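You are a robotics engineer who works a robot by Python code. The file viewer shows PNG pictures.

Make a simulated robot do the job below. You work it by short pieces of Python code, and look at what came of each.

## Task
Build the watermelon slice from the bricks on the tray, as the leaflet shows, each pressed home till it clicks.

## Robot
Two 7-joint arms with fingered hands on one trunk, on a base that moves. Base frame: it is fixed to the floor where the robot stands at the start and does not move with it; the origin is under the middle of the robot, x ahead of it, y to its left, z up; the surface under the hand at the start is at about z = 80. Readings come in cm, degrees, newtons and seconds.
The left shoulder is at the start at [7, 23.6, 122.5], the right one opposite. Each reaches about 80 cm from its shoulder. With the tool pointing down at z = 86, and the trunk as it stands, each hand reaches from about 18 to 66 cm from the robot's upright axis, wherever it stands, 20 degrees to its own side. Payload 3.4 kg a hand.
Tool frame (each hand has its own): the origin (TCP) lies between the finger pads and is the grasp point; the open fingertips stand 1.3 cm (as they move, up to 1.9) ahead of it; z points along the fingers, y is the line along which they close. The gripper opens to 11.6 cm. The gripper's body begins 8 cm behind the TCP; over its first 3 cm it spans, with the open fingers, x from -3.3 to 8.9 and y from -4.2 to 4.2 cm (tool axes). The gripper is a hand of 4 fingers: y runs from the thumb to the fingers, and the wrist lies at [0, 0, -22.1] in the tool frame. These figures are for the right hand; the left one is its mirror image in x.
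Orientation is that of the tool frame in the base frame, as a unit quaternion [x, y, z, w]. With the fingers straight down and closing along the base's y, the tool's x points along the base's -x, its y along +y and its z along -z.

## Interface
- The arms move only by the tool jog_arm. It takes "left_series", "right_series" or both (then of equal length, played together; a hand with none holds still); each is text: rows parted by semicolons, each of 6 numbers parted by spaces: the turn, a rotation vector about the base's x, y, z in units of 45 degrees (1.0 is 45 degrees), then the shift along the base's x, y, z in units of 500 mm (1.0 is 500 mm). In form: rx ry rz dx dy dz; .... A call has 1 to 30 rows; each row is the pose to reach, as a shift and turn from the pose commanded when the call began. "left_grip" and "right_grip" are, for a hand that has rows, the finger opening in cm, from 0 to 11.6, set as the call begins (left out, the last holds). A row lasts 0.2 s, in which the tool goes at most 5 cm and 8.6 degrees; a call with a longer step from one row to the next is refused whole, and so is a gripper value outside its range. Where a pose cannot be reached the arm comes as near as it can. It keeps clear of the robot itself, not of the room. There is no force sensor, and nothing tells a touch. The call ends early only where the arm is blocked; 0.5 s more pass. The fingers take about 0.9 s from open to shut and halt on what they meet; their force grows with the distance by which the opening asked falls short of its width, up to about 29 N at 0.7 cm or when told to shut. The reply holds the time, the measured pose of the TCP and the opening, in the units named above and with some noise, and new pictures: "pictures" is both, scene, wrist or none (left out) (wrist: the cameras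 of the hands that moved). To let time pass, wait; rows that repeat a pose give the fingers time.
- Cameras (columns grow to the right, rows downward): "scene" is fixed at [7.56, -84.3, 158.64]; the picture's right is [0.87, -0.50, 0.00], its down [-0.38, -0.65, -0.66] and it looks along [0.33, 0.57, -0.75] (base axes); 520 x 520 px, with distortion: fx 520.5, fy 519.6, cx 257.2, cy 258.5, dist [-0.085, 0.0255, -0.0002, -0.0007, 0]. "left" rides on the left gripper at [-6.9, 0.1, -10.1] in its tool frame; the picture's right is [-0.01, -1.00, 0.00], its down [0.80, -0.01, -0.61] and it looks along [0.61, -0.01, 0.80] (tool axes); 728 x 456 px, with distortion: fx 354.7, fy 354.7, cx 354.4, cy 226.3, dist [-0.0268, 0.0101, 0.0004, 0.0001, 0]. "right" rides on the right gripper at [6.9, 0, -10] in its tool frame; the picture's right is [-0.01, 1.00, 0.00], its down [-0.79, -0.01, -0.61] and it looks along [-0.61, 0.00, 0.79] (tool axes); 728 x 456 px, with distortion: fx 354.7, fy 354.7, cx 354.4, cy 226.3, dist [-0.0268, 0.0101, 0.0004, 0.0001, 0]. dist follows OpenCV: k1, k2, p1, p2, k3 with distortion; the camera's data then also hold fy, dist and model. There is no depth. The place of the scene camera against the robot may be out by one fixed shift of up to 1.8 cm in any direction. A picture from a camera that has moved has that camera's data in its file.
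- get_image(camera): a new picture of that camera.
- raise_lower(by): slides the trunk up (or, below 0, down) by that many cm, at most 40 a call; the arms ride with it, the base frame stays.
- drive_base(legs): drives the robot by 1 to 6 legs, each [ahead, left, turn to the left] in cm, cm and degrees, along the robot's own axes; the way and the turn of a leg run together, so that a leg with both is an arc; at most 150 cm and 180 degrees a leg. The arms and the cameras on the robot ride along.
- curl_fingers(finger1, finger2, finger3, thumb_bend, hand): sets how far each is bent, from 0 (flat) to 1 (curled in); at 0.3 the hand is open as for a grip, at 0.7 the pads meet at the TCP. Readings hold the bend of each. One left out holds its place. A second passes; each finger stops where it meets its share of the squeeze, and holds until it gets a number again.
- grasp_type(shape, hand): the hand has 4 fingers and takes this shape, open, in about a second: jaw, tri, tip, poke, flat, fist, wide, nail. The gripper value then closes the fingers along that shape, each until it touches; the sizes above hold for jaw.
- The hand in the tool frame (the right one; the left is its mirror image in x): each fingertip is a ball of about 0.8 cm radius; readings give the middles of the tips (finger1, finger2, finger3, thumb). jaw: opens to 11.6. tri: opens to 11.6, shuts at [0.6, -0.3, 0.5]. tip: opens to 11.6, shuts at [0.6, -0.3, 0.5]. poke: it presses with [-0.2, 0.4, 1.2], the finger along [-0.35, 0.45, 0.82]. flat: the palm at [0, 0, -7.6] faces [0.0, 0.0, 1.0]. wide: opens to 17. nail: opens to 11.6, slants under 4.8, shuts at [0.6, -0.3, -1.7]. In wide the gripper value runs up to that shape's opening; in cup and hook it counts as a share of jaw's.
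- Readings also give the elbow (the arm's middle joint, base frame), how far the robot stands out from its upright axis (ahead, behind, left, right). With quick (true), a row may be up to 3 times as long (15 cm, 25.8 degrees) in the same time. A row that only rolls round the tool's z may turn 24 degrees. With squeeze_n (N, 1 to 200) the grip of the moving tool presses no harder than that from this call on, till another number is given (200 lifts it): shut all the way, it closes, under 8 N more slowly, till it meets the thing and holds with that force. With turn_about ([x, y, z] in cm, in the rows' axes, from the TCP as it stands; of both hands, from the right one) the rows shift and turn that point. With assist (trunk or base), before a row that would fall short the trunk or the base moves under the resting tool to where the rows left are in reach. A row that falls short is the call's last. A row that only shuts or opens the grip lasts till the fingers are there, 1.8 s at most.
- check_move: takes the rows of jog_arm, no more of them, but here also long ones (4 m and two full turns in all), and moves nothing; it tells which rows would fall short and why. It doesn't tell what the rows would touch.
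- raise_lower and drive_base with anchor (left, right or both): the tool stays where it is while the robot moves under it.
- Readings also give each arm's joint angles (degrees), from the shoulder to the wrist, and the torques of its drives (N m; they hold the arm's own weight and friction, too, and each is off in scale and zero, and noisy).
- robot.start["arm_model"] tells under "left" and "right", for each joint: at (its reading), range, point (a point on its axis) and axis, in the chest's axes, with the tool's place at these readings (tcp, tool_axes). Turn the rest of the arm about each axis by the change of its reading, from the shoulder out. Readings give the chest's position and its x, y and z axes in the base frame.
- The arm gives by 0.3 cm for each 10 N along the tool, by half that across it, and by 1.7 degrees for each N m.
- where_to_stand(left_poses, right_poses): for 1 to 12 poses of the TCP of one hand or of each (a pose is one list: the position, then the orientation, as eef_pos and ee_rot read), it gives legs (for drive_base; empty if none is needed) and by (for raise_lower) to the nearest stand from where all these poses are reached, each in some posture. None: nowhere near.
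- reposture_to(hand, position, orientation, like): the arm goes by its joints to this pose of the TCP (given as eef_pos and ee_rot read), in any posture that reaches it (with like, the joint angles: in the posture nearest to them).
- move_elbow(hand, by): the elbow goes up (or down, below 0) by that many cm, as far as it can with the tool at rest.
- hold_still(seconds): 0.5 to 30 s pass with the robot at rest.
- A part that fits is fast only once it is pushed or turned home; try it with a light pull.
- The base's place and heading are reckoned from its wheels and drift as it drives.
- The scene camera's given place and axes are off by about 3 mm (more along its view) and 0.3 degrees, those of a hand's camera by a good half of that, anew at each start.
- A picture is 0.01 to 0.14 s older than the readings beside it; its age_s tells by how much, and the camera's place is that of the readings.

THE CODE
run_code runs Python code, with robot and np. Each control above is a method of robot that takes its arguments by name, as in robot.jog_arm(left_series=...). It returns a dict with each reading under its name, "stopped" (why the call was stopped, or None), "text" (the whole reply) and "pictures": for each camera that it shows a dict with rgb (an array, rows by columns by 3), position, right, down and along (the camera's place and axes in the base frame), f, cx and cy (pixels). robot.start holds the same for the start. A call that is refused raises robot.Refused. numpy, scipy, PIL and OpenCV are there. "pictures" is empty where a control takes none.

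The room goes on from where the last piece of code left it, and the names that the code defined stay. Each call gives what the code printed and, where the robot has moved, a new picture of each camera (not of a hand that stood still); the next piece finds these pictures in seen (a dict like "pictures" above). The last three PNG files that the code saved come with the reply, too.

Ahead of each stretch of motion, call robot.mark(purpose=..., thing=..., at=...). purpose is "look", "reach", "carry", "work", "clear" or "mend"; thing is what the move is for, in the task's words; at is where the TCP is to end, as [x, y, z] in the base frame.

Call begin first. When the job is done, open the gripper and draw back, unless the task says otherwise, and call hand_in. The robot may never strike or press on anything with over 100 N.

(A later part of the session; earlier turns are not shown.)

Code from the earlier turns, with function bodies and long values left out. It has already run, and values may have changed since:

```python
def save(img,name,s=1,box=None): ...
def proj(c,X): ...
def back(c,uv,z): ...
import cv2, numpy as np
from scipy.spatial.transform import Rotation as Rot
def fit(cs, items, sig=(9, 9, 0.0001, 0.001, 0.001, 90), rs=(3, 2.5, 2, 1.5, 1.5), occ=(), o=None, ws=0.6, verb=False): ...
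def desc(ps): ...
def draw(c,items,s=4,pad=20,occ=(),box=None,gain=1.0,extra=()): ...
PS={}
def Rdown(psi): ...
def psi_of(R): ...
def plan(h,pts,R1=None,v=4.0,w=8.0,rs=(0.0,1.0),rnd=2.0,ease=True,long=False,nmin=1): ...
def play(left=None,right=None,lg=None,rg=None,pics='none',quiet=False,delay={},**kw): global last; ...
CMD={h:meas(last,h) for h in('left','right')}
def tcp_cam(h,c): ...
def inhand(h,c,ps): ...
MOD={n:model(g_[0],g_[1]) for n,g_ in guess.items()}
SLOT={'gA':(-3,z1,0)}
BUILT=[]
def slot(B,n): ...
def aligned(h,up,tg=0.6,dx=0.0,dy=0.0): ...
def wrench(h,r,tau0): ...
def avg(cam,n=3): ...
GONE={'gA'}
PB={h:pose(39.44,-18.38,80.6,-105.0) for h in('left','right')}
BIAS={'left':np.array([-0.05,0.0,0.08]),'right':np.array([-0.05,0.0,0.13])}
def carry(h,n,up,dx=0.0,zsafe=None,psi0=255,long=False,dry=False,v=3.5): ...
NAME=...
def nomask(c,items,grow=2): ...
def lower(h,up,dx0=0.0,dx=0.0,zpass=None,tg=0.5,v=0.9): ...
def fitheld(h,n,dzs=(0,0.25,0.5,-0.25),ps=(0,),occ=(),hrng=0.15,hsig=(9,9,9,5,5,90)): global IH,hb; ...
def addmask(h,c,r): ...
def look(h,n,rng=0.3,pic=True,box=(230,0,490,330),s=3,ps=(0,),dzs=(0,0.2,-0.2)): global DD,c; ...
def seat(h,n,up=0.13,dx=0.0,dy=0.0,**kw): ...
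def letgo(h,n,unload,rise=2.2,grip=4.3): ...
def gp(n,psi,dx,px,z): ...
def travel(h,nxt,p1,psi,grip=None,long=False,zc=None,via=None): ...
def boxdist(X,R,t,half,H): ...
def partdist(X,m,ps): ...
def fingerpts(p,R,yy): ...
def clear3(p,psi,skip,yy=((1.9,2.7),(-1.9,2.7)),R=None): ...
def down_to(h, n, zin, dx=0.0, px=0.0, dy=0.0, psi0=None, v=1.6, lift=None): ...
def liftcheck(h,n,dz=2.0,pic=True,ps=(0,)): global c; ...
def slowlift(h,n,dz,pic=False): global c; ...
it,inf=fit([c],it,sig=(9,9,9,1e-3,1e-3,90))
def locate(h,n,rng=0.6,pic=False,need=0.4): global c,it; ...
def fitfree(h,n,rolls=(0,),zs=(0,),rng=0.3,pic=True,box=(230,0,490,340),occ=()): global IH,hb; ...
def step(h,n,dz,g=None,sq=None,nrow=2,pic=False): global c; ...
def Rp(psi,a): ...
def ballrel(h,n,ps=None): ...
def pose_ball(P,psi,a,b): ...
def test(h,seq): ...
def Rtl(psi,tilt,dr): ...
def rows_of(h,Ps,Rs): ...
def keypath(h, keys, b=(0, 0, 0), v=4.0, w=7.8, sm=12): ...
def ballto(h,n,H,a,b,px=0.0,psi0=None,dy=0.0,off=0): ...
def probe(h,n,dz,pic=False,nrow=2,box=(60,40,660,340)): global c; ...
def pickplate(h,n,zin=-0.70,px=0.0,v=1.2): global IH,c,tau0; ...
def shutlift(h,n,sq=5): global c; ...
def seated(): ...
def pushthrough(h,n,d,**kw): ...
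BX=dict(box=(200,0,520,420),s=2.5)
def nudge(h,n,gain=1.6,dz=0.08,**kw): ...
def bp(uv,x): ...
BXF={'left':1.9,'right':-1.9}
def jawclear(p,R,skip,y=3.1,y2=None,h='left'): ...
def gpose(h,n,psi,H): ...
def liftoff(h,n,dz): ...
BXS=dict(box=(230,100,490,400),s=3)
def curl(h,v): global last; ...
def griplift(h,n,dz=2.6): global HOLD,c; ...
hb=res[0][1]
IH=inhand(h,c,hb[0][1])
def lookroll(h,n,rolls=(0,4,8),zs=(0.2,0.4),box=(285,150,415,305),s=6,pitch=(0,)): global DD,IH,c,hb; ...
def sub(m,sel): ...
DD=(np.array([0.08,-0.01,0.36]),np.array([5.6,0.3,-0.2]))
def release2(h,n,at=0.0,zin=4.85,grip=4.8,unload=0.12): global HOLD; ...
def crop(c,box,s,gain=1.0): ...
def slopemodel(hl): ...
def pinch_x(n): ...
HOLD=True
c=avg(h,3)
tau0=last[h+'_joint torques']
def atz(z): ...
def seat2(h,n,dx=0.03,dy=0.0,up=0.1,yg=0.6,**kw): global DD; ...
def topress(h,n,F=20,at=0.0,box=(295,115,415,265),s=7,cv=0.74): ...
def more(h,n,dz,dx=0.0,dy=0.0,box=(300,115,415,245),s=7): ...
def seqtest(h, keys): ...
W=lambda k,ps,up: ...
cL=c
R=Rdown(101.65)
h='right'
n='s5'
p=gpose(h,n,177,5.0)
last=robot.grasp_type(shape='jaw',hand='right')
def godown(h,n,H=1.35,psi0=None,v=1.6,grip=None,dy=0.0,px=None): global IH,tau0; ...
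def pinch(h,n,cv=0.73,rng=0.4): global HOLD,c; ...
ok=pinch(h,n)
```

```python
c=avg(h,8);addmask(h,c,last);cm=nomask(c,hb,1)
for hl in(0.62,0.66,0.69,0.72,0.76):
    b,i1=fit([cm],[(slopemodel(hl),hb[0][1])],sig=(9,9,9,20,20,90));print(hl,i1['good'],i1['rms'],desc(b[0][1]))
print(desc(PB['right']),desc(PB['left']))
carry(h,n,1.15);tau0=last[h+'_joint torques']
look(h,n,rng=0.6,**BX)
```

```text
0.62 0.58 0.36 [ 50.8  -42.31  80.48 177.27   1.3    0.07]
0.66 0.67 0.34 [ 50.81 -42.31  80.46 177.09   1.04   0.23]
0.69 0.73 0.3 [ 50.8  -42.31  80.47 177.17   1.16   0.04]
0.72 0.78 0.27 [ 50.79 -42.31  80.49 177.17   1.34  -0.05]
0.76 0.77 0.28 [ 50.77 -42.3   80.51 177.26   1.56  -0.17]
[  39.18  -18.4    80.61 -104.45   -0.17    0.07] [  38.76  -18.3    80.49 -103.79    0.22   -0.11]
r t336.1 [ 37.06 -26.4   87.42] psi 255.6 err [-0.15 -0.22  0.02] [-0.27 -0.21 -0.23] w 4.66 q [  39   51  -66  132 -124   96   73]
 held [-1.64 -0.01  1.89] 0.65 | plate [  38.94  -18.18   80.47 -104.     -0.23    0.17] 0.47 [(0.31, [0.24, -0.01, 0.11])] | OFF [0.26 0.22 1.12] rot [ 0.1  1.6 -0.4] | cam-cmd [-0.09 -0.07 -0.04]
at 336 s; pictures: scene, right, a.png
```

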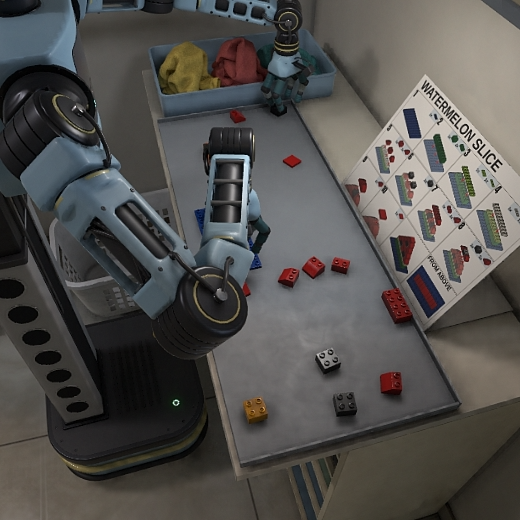

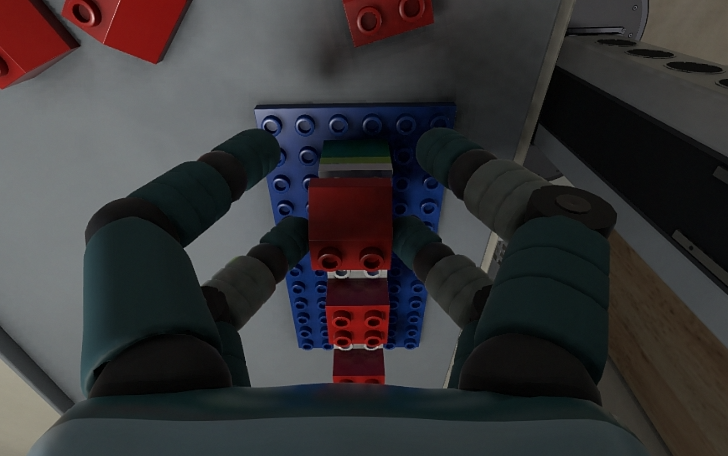

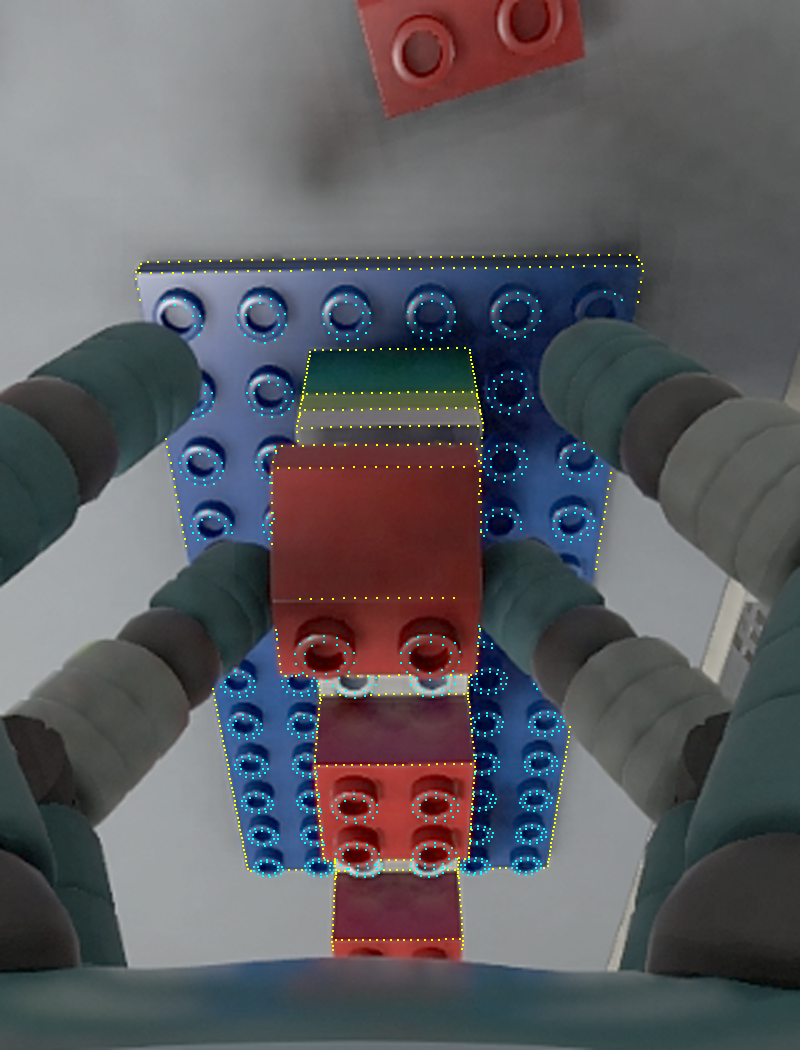

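```python
def debias(n):
    global DD
    if MOD[n]['kind']=='slope': DD=(DD[0],DD[1]-[0,1.2*(1 if SLOT[n][2]==0 else -1),0])
debias(n)
robot.mark(purpose='carry',thing=NAME[n],at=(CMD[h][0]-[0,0,0.5]).round(1).tolist())
lower(h,0.6,dx=-0.03,tg=0.7,v=0.4);look(h,n,**BXS);print(atz(DD[0][2]+0.06))
```

```text
r t336.8 [ 37.12 -26.04  86.91] psi 256.1 err [ 0.04 -0.2   0.02] [ 0.   -0.21 -0.12] w 4.66 q [  39   51  -66  131 -125   96   72]
 held [-1.61  0.01  1.88] 0.63 | plate [  38.79  -18.23   80.48 -104.     -0.26    0.13] 0.47 [] | OFF [-0.01  0.09  0.64] rot [-0.7  1.1  0.5] | cam-cmd [-0.13 -0.15 -0.  ]
[0.042 0.099]
at 337 s; pictures: scene, right, a.png
```

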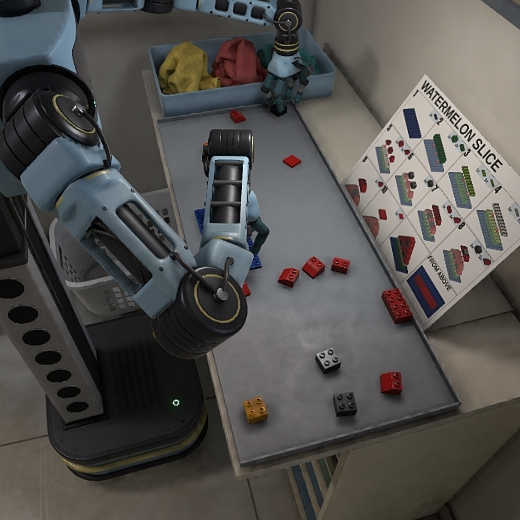

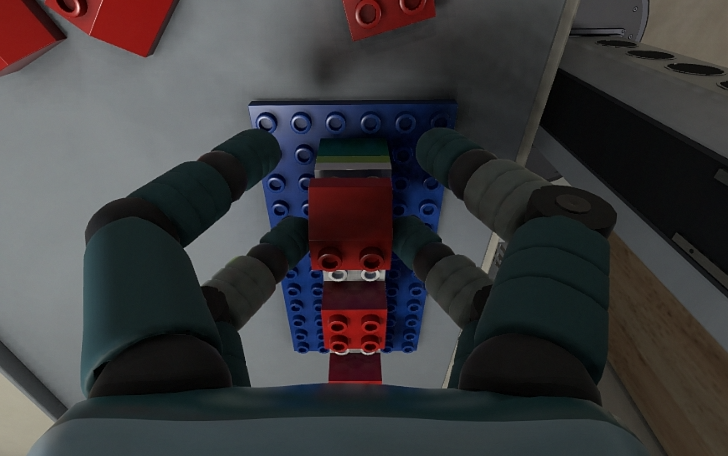

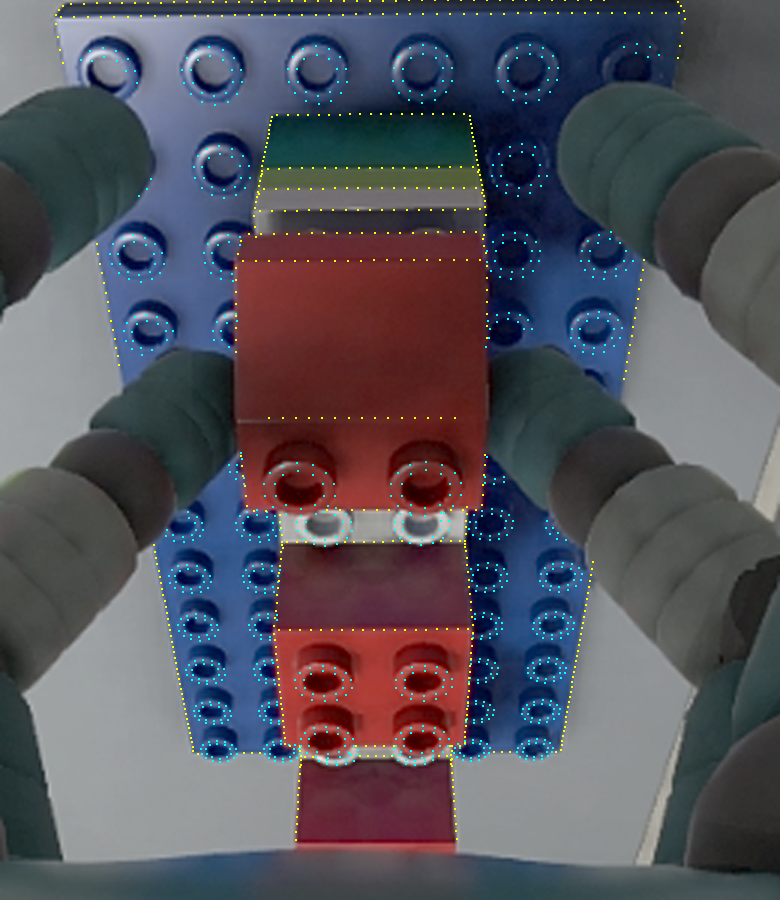

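```python
debias(n);seat2(h,n,dx=-0.03,dy=-0.02,**BXS)
```

```text
r t337.7 [ 37.   -25.82  86.5 ] psi 256.1 err [ 0.03 -0.02  0.16] [ 0.08 -0.1   0.15] w 4.66 q [  38   51  -67  131 -126   95   72]
 held [-1.57  0.    1.78] 0.61 | plate [  38.82  -18.35   80.51 -103.95   -0.24    0.14] 0.47 [] | OFF [-0.02 -0.01  0.33] rot [-0.5 -0.7  0.3] | cam-cmd [-0.08 -0.24  0.16]
 F [ 0.2 -0.   2.5] at contact height [ 0.013 -0.004]
at 338 s; pictures: scene, right, a.png
```

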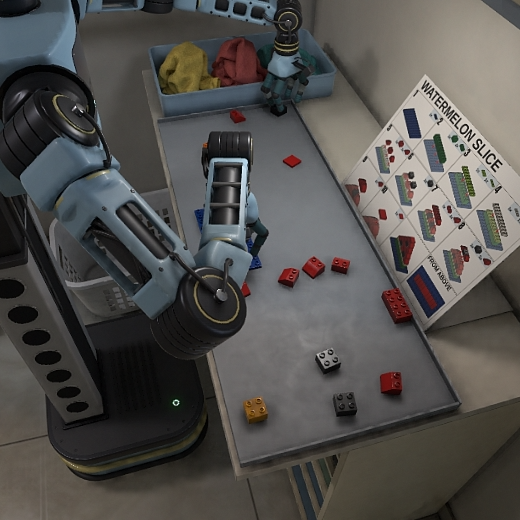

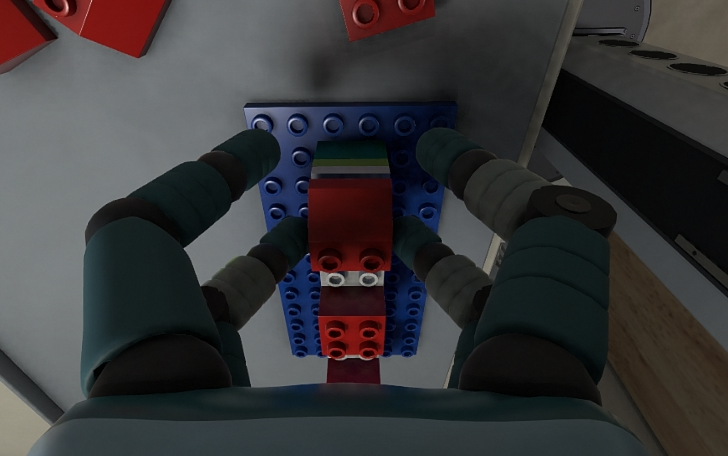

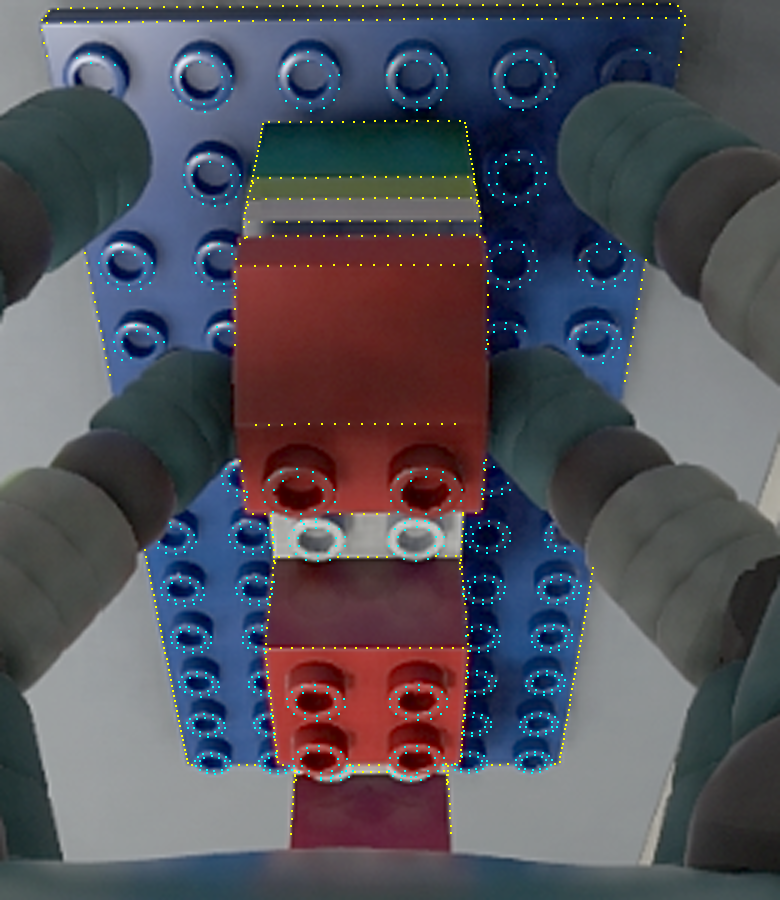

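```python
def press2(h,n,depth,at=0.0,drag=0.0,v=0.38,tipend=1.4,px=None):
    global tau0
    tau0=last[h+'_joint torques'];p0,R=CMD[h];px=BXF[h] if px is None else px
    pt,Rt=tcp_cam(h,c);Rs,ts=slot(PB[h],n);top=ts+PB[h][0]@[at,0,MOD[n]['H']+(0 if MOD[n]['kind']=='tile' else 0.45)]
    d=top+[0,0,tipend]-Rt@[px,0,0]-pt
    pts=[p0+d+[0,0,min(0.7,-d[2]-0.1)],p0+d,p0+d-[0,0,depth]+PB[h][0]@[drag,0,0]]
    robot.mark(purpose='work',thing=NAME[n],at=(p0+d).round(1).tolist())
    play(**{h:plan(h,pts,v=v,ease=False,rnd=0.15)})
    print(' F',wrench(h,last,tau0)[0],last[h+'_fingertips'][1:3],last['stopped'])
def topress(h,n,depth=None,box=(295,105,415,255),s=7,cv=0.74):
    sl=MOD[n]['kind']=='slope';sg=(1 if SLOT[n][2]==0 else -1) if sl else 0
    near=np.sign((c['position']-slot(PB[h],n)[1])@PB[h][0][:,0])
    at=-0.45*sg if sl else 0.12*near;drag=0.3*sg if sl else 0.08*near;depth=depth or(1.15 if sl else 0.95)
    release2(h,n,at=at);curl(h,cv)
    lookroll(h,n,rolls=(0,),zs=(0.25,0.4),box=box,s=s)
    a=atz(0.38);print('  before press',a)
    if np.abs(a).max()>0.075 or np.abs(DD[1]).max()>3.5: print('NOT PRESSED');return
    press2(h,n,depth,at,drag)
    lookroll(h,n,rolls=(0,),zs=(-0.05,0.12,0.3),pitch=(0,2.5,-2.5),box=box,s=s)
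topress(h,n)
```

```text
r t340.3 [ 36.97 -25.71  89.33] psi 256.1 err [-0.03 -0.   -0.16] [-0.34 -0.12  0.15] w 4.86 q [  41   50  -64  134 -122   99   74]
  curl 0.74 [[-1.99, 1.34, 0.32], [-1.9, -1.29, 0.26]] None
   0.62 [array([-0.02, -0.02,  0.29]), array([-0.32, -0.88,  0.14])]
   0.61 [array([-0.02, -0.02,  0.29]), array([-0.33, -0.82,  0.16])]
  in tool [-1.54  0.07  4.79] plate 0.47 cam-cmd [ 0.   -0.15  0.05]
  before press [ 0.029 -0.017]
r t343.4 [ 36.92 -25.83  87.92] psi 256.0 err [0.02 0.11 0.89] [ 0.63 -0.81  0.08] w 4.98 q [  39   52  -65  132 -124   95   72]
 F [-0.6  0.1 28.4] [[-1.86, 0.57, 0.03], [-1.88, -0.6, 0.1]] None
   0.74 [array([-0.05, -0.05, -0.04]), array([-1.8 ,  1.33,  0.79])]
   0.73 [array([-0.05, -0.06, -0.04]), array([-1.86,  1.34,  0.84])]
   0.73 [array([-0.05, -0.06, -0.05]), array([-1.98,  1.31,  0.95])]
  in tool [-1.58  0.03  3.63] plate 0.49 cam-cmd [-0.07 -0.02  0.93]
at 343 s; pictures: scene, right, a.png
```

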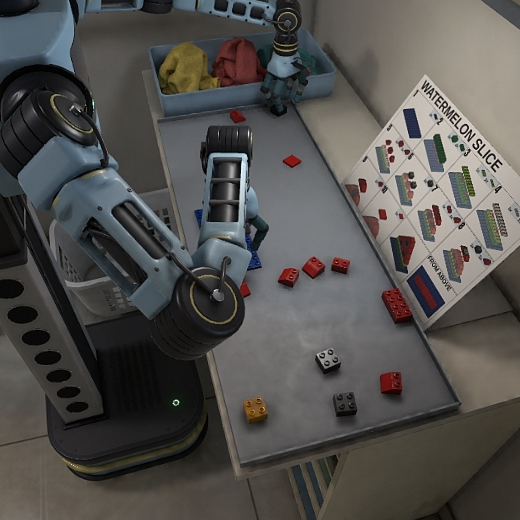

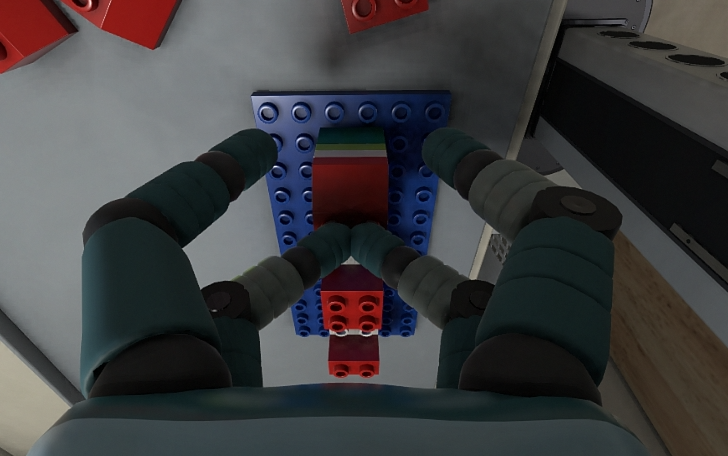

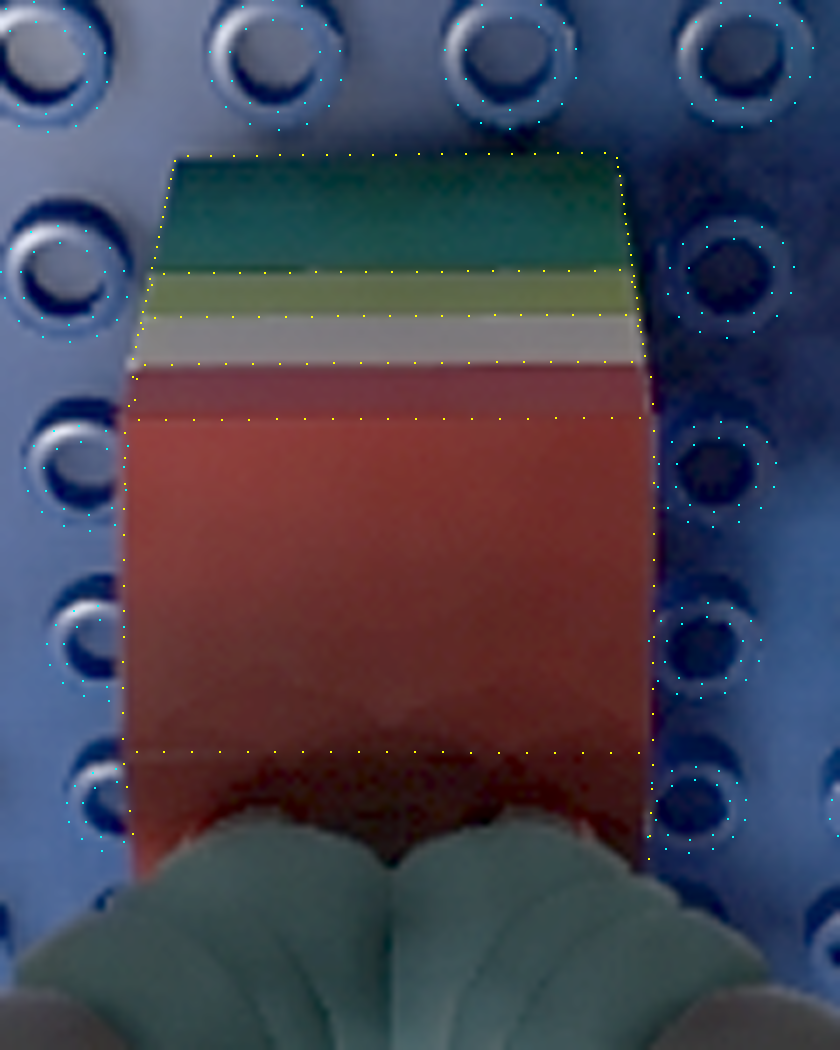

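```python
def finish(h,n,dz=3.2,box=(295,100,415,250)):
    liftoff(h,n,dz);lookroll(h,n,rolls=(0,),zs=(-0.05,0.12),pitch=(0,2,-2),box=box,s=6)
    sg=(1 if SLOT[n][2]==0 else -1) if MOD[n]['kind']=='slope' else 0
    ok=DD[0][2]<0.05 and np.abs(DD[0][:2]).max()<0.08 and np.abs(DD[1]-[0,1.2*sg,0]).max()<1.6
    print('HOME' if ok else 'CHECK')
    if ok:
        if n not in BUILT: BUILT.append(n)
        GONE.add(n)
    return ok
BIAS['right']=np.array([-0.08,-0.15,0.03])
if finish(h,n):
    n='k1';print(jawclear(gpose(h,n,263.4,1.33),Rdown(263.4),n,y=3.0,h=h))
    travel(h,n,gpose(h,n,263.4,4.4),263.4,grip=4.4);locate(h,n,rng=0.8,need=0.3);cR=c
```

```text
0.69 [array([-0.03, -0.03, -0.02]), array([-0.33,  1.77, -0.01])]
   0.68 [array([-0.03, -0.03, -0.02]), array([-0.36,  1.83, -0.02])]
   0.67 [array([-0.02, -0.03, -0.01]), array([-0.39,  1.68,  0.01])]
  in tool [-1.76 -0.04  5.88] plate 0.47 cam-cmd [-0.15 -0.11 -0.02]
HOME
[(5.2, 'k2'), (5.7, 's6'), (1.5, 'k2'), (3.1, 's6')]
r t348.0 [ 39.96 -55.57  85.61] psi 263.2 err [ 0.16 -0.32  0.13] [ 0.06 -0.41 -0.21] w 4.42 q [  35   79  -54   99 -102   73   13]
k1 [ 40.03 -52.72  80.47  -5.64] 0.68 in tool [-2.7   0.19  5.21] cam-cmd [ 0.06 -0.19  0.19]
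at 348 s; pictures: scene, right, a.png
```

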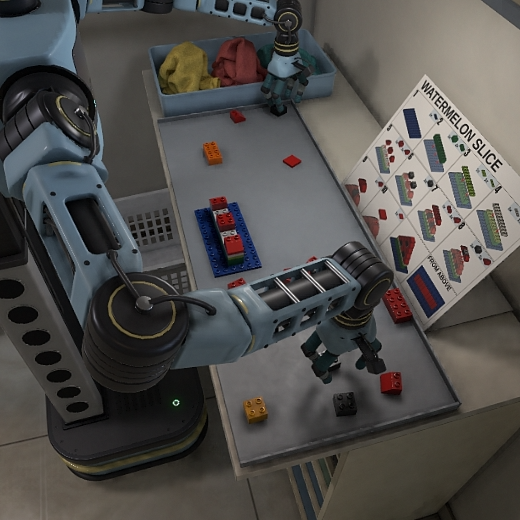

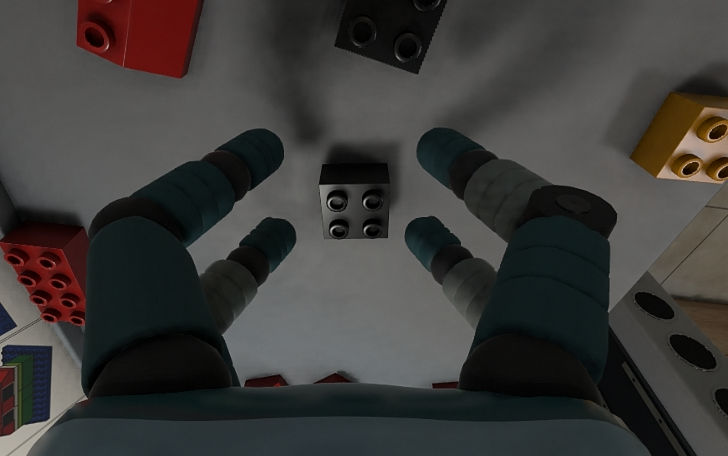

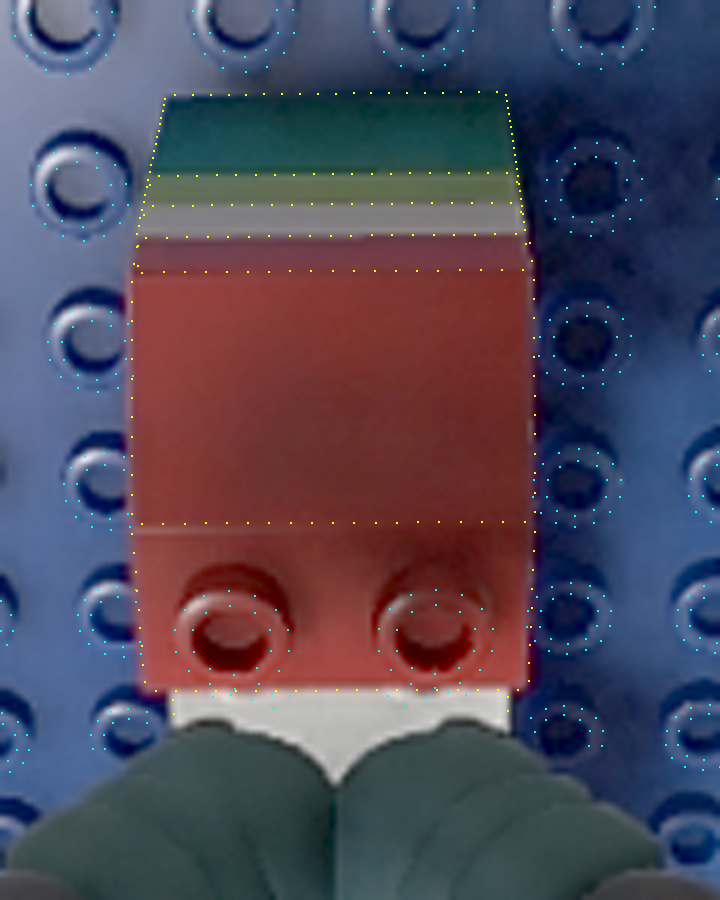

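```python
h='left';n='k3';locate(h,n,need=0.3);cL=c
a=crop(c,(200,0,470,320),3,1.7).copy()
R=Rdown(101.1);p=PS[n][1]+[0,0,1.85]-R@[1.9,0,0]
for f in([1.9,3,0.5],[-1.9,3,0.5],[-1.9,1.2,0.5]):
    X=p+R@f
    for z,col in((80.4,(255,255,0)),(81.4,(0,255,255))):
        Q=np.array([[X[0]+0.8*np.cos(t),X[1]+0.8*np.sin(t),z] for t in np.linspace(0,6.28,24)])
        for u in proj(c,Q): cv2.circle(a,(int((u[0]-200+.5)*3),int((u[1]+.5)*3)),1,col,-1)
save(a,'a.png')
```

```text
k3 [72.43 16.11 80.49 11.23] 0.54 in tool [2.27 0.04 5.22] cam-cmd [-0.21 -0.09  0.03]
at 348 s; pictures: a.png
```

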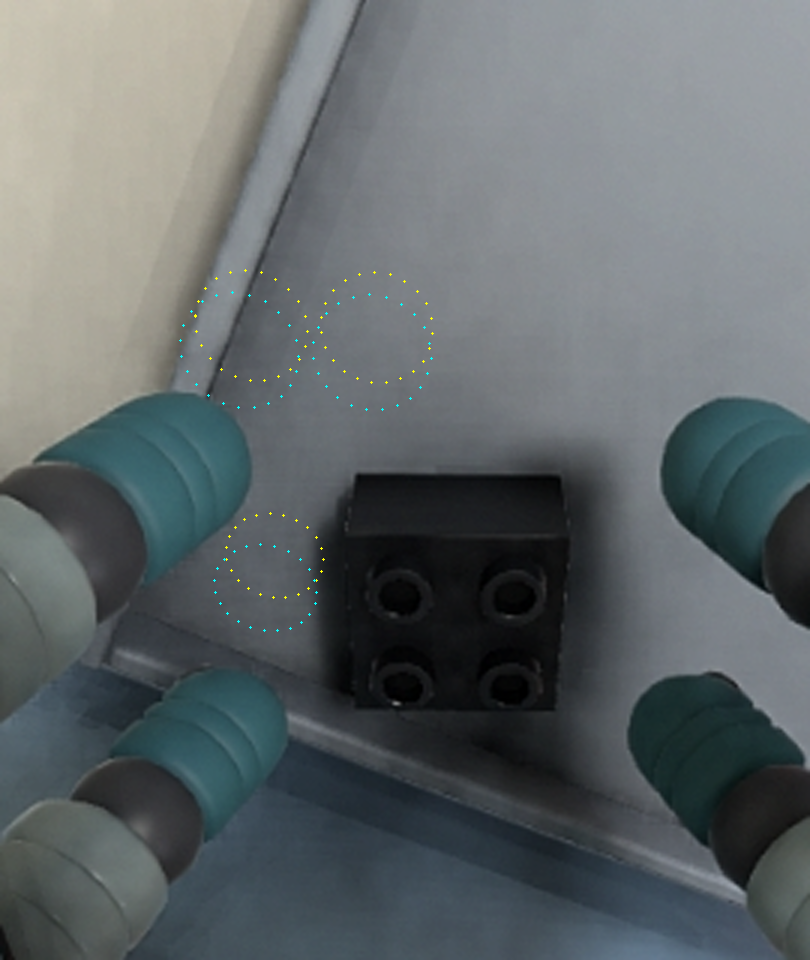

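```python
robot.mark(purpose='reach',thing=NAME[n],at=gpose(h,n,101.2,1.35).round(1).tolist())
curl(h,0.465)
godown(h,n,dy=1.25,H=1.38,v=1.4)
print(wrench(h,last,tau0)[0],last[h+'_fingertips']);save(draw(c,it,s=2,gain=1.6,box=(0,0,728,456)),'a.png')
```

```text
curl 0.465 [[1.89, 4.28, 0.48], [1.91, -4.34, 0.48]] None
 clear [(1.4, 'bin'), (4.0, 's7'), (4.8, 'bin'), (6.6, 's7')]
l t350.5 [71.78 13.94 82.46] psi 101.0 err [ 0.   -0.15  0.12] [-0.03  0.09 -0.24] w 4.52 q [  67   39  -83   58 -101   74 -137]
k3 [72.43 16.13 80.54 11.16] 0.51 in tool [1.92 1.13 1.9 ] cam-cmd [-0.09 -0.07  0.1 ]
  [[3.15, -0.04, 1.41], [-5.47, -0.01, 1.43]]
[0. 0. 0.] [[-1.85, 2.98, 0.5], [1.89, 4.28, 0.48], [1.91, -4.34, 0.48], [-1.85, -2.96, 0.59]]
at 350 s; pictures: scene, left, a.png
```

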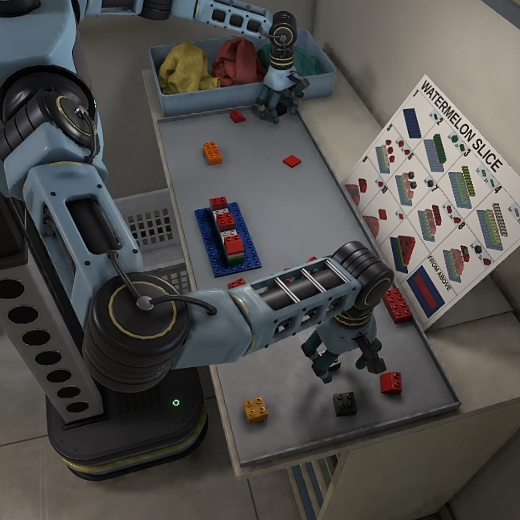

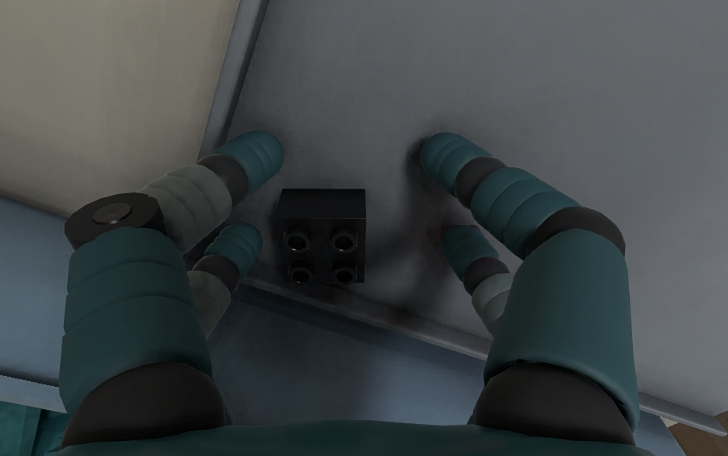

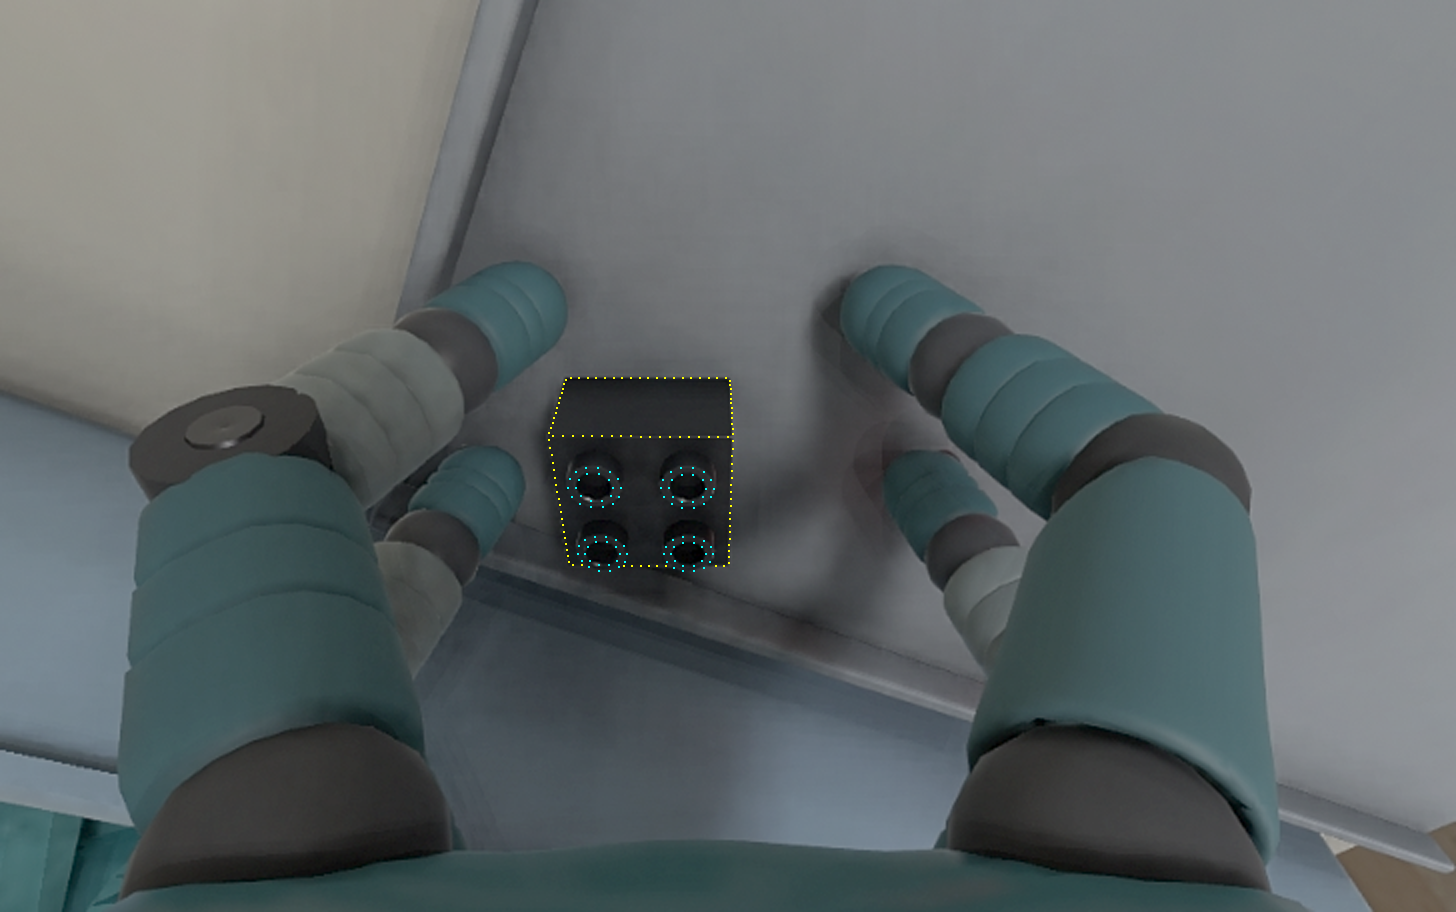

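```python
IH=(IH[0],IH[1]*[1,0,1])
ok=pinch(h,n,cv=0.75,rng=0.6);print(ok)
if ok:
    carry(h,n,2.85,psi0=76);tau0=last[h+'_joint torques'];look(h,n,rng=0.7,**BX)
```

```text
curl 0.75 [[1.9, 2.23, 0.49], [1.96, -2.14, 0.37]] None
 held [71.42 15.87 80.57 14.15 -0.09  0.22] 0.51 in tool [1.87 0.09 1.87] [-179.9    0.2   86.9]
True
l t355.7 [ 38.87 -17.41  89.08] psi 73.4 err [-0.03 -0.2   0.04] [0.05 0.32 0.28] w 4.52 q [  69    8  -93  104 -111   90  -86]
 held [1.87 0.11 1.9 ] 0.58 | plate [  38.7   -18.01   80.59 -103.81   -0.15    0.08] 0.44 [] | OFF [ 0.49 -0.14  2.8 ] rot [-0.7  1.4  0.4] | cam-cmd [-0.32  0.11  0.08]
at 356 s; pictures: scene, left, a.png
```

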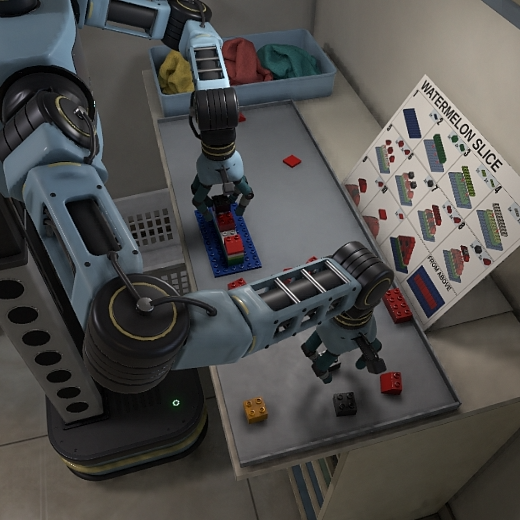

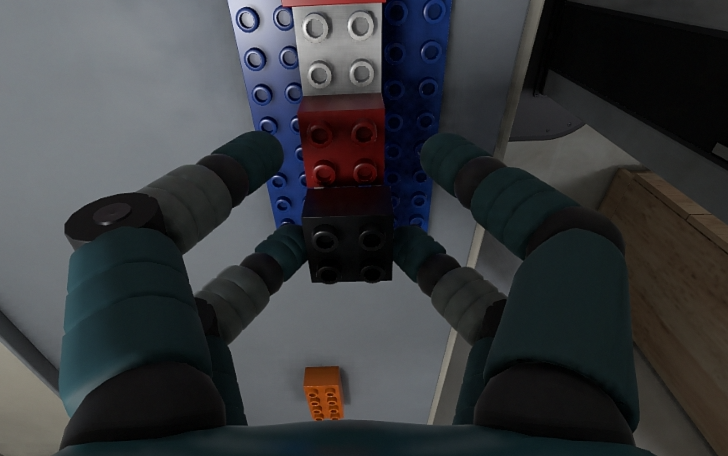

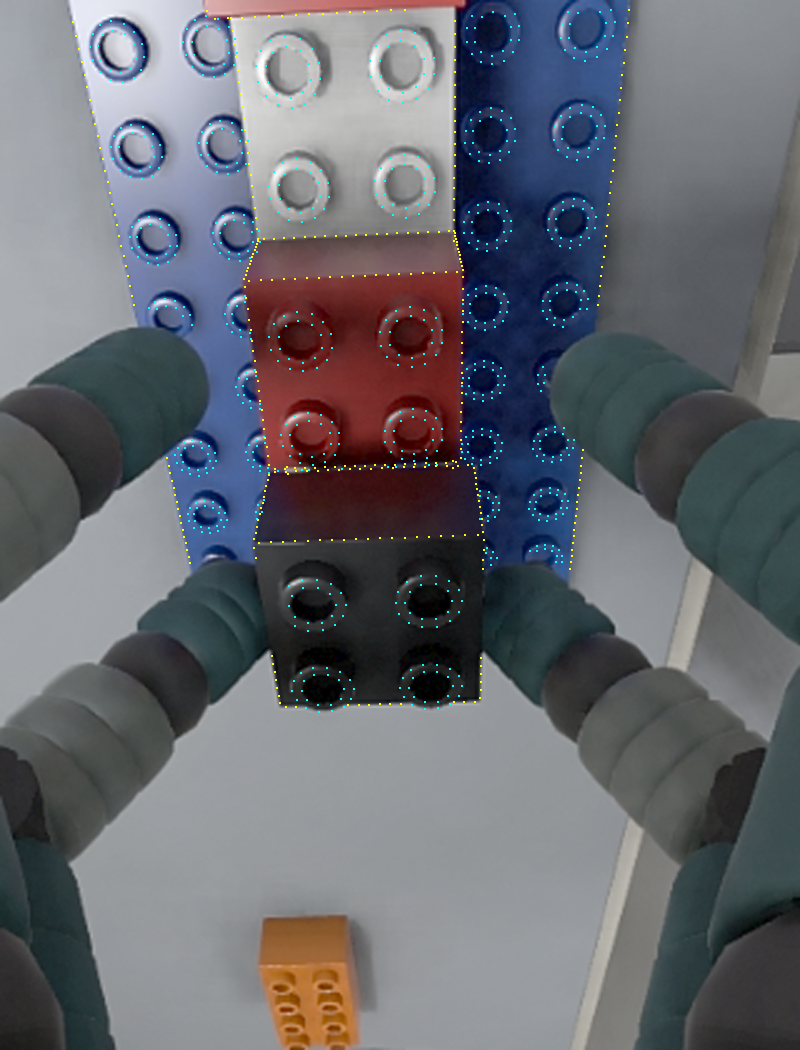

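```python
def down(h,n,up,dx=0.0,dy=0.0,tg=0.6,yg=0.7,mid=None,v=0.35,**kw):
    global DD
    DD=(DD[0],DD[1]*[1,1,yg]);mid=DD[0][2]-0.3*(DD[0][2]-up) if mid is None else mid
    p1,R=aligned(h,mid,tg=tg,dx=dx,dy=dy);p2,_=aligned(h,up,tg=tg,dx=dx,dy=dy)
    robot.mark(purpose='carry',thing=NAME[n],at=p2.round(1).tolist())
    play(**{h:plan(h,[p1,p2],R,v=v,ease=False,rnd=0.08,rs=(0,0.4))})
    look(h,n,**kw);print(' F',wrench(h,last,tau0)[0])
BZ=dict(box=(285,125,425,295),s=6)
down(h,n,2.15,dx=-0.02,**BZ)
```

```text
l t357.0 [ 39.12 -16.71  88.47] psi 72.8 err [-0.03 -0.    0.06] [ 0.07  0.44 -0.09] w 4.52 q [  69   10  -93  105 -112   88  -87]
 held [1.89 0.11 1.92] 0.64 | plate [  38.76  -18.06   80.6  -103.74   -0.02    0.11] 0.44 [] | OFF [-0.07  0.04  2.14] rot [-0.3  0.8 -0.3] | cam-cmd [-0.26  0.07  0.1 ]
 F [-0.5 -1.1 -0. ]
at 357 s; pictures: scene, left, a.png
```

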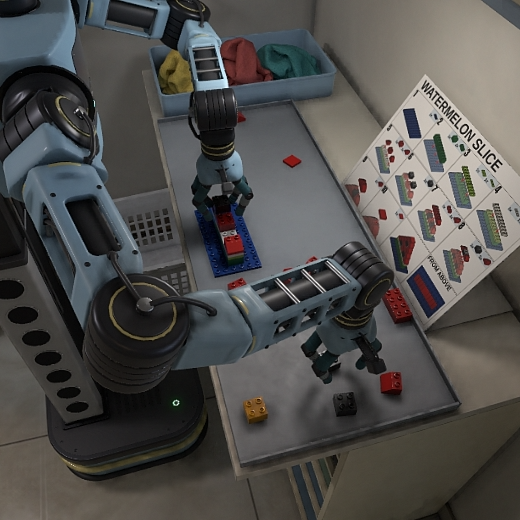

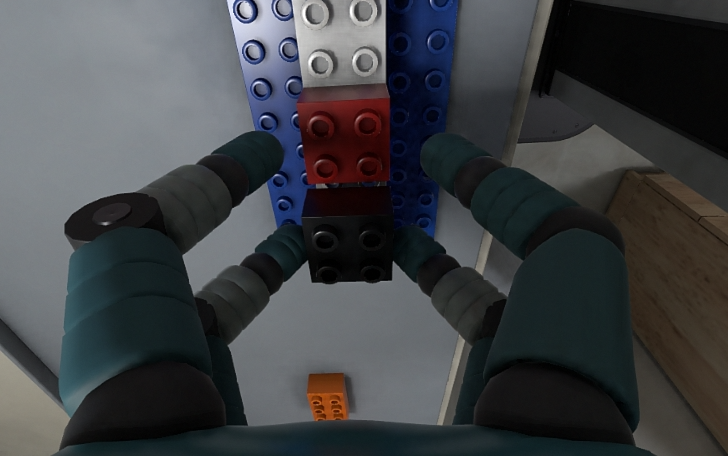

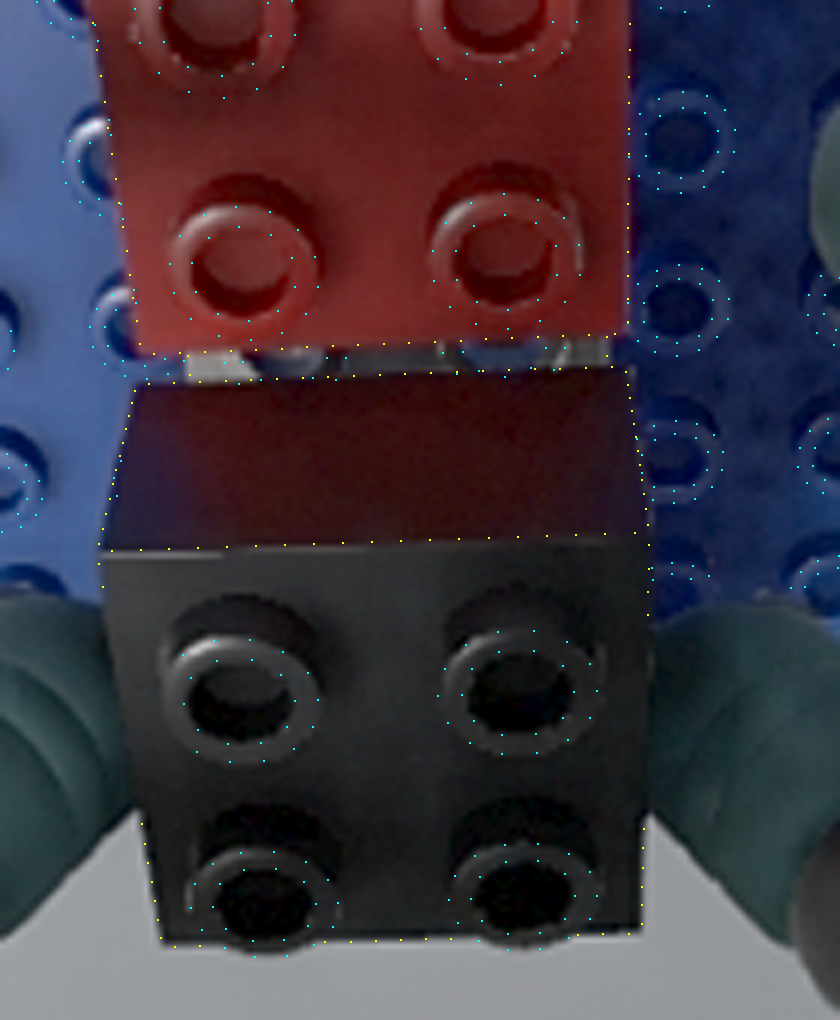

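```python
down(h,n,1.72,dx=-0.005,mid=2.07,v=0.14,tg=0.4,ps=(0,4,-4),**BZ)
```

```text
l t358.1 [ 39.09 -16.87  88.21] psi 72.8 err [-0.01 -0.12  0.21] [-0.13  0.23 -0.17] w 4.52 q [  68   10  -94  106 -113   87  -87]
 held [1.84 0.11 1.9 ] 0.6 | plate [  38.73  -18.     80.57 -103.76   -0.08    0.01] 0.44 [] | OFF [0.06 0.02 1.76] rot [-0.1 -2.  -0.1] | cam-cmd [-0.26  0.12  0.1 ]
 F [ 0.9 -0.3  0.1]
at 358 s; pictures: scene, left, a.png
```

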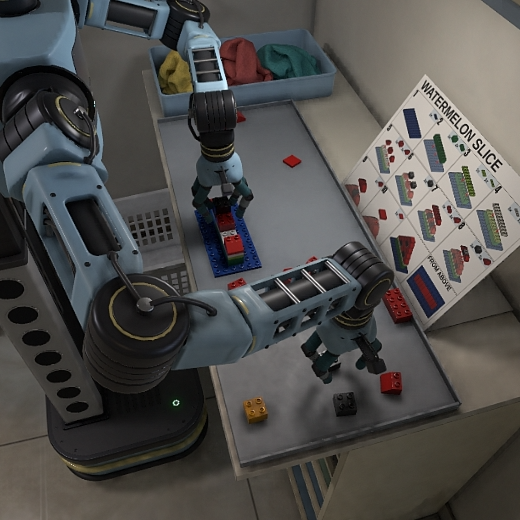

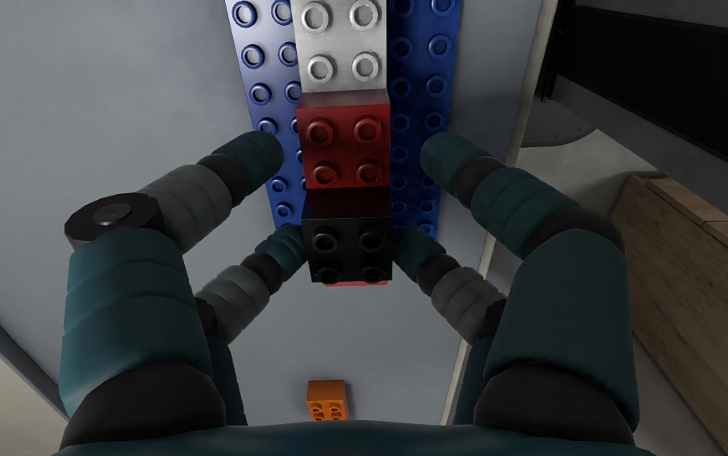

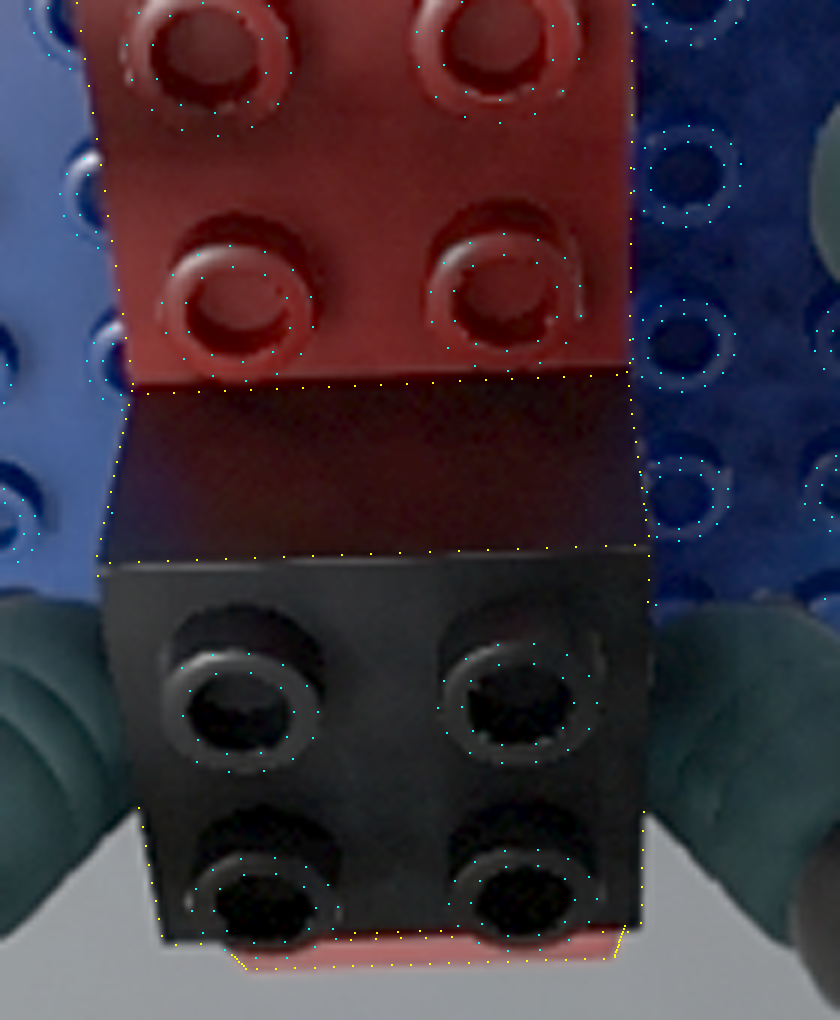

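```python
def shift(h,n,steps,v=0.14,pitch=0.0,**kw):
    B=PB[h][0];p0,R=CMD[h];o=hb[0][1][1];pt=tcp_cam(h,c)[0]
    Q=Rot.from_rotvec(np.radians(pitch)*B[:,1]).as_matrix();e=Q@(pt-o)+o-pt
    pts=[p0+B@np.array(s,float)+e*(i==len(steps)-1) for i,s in enumerate(steps)]
    play(**{h:plan(h,pts,Q@R,v=v,ease=False,rnd=0.02,rs=(0.4,1))});look(h,n,**kw);print(' F',wrench(h,last,tau0)[0])
shift(h,n,[(-0.15,0,0.03),(-0.14,0,-0.3)],ps=(0,4,-4),**BZ)
```

```text
l t359.2 [ 39.04 -16.65  87.78] psi 72.8 err [-0.09 -0.03  0.08] [-0.13  0.23 -0.17] w 4.52 q [  68   10  -94  106 -114   87  -87]
 held [1.66 0.11 1.8 ] 0.54 | plate [  38.69  -18.09   80.49 -103.86   -0.08   -0.  ] 0.46 [] | OFF [ 0.14 -0.01  1.53] rot [  0.  -11.2  -0.3] | cam-cmd [-0.31 -0.   -0.01]
 F [ 0.9 -1.6  0.5]
at 359 s; pictures: scene, left, a.png
```

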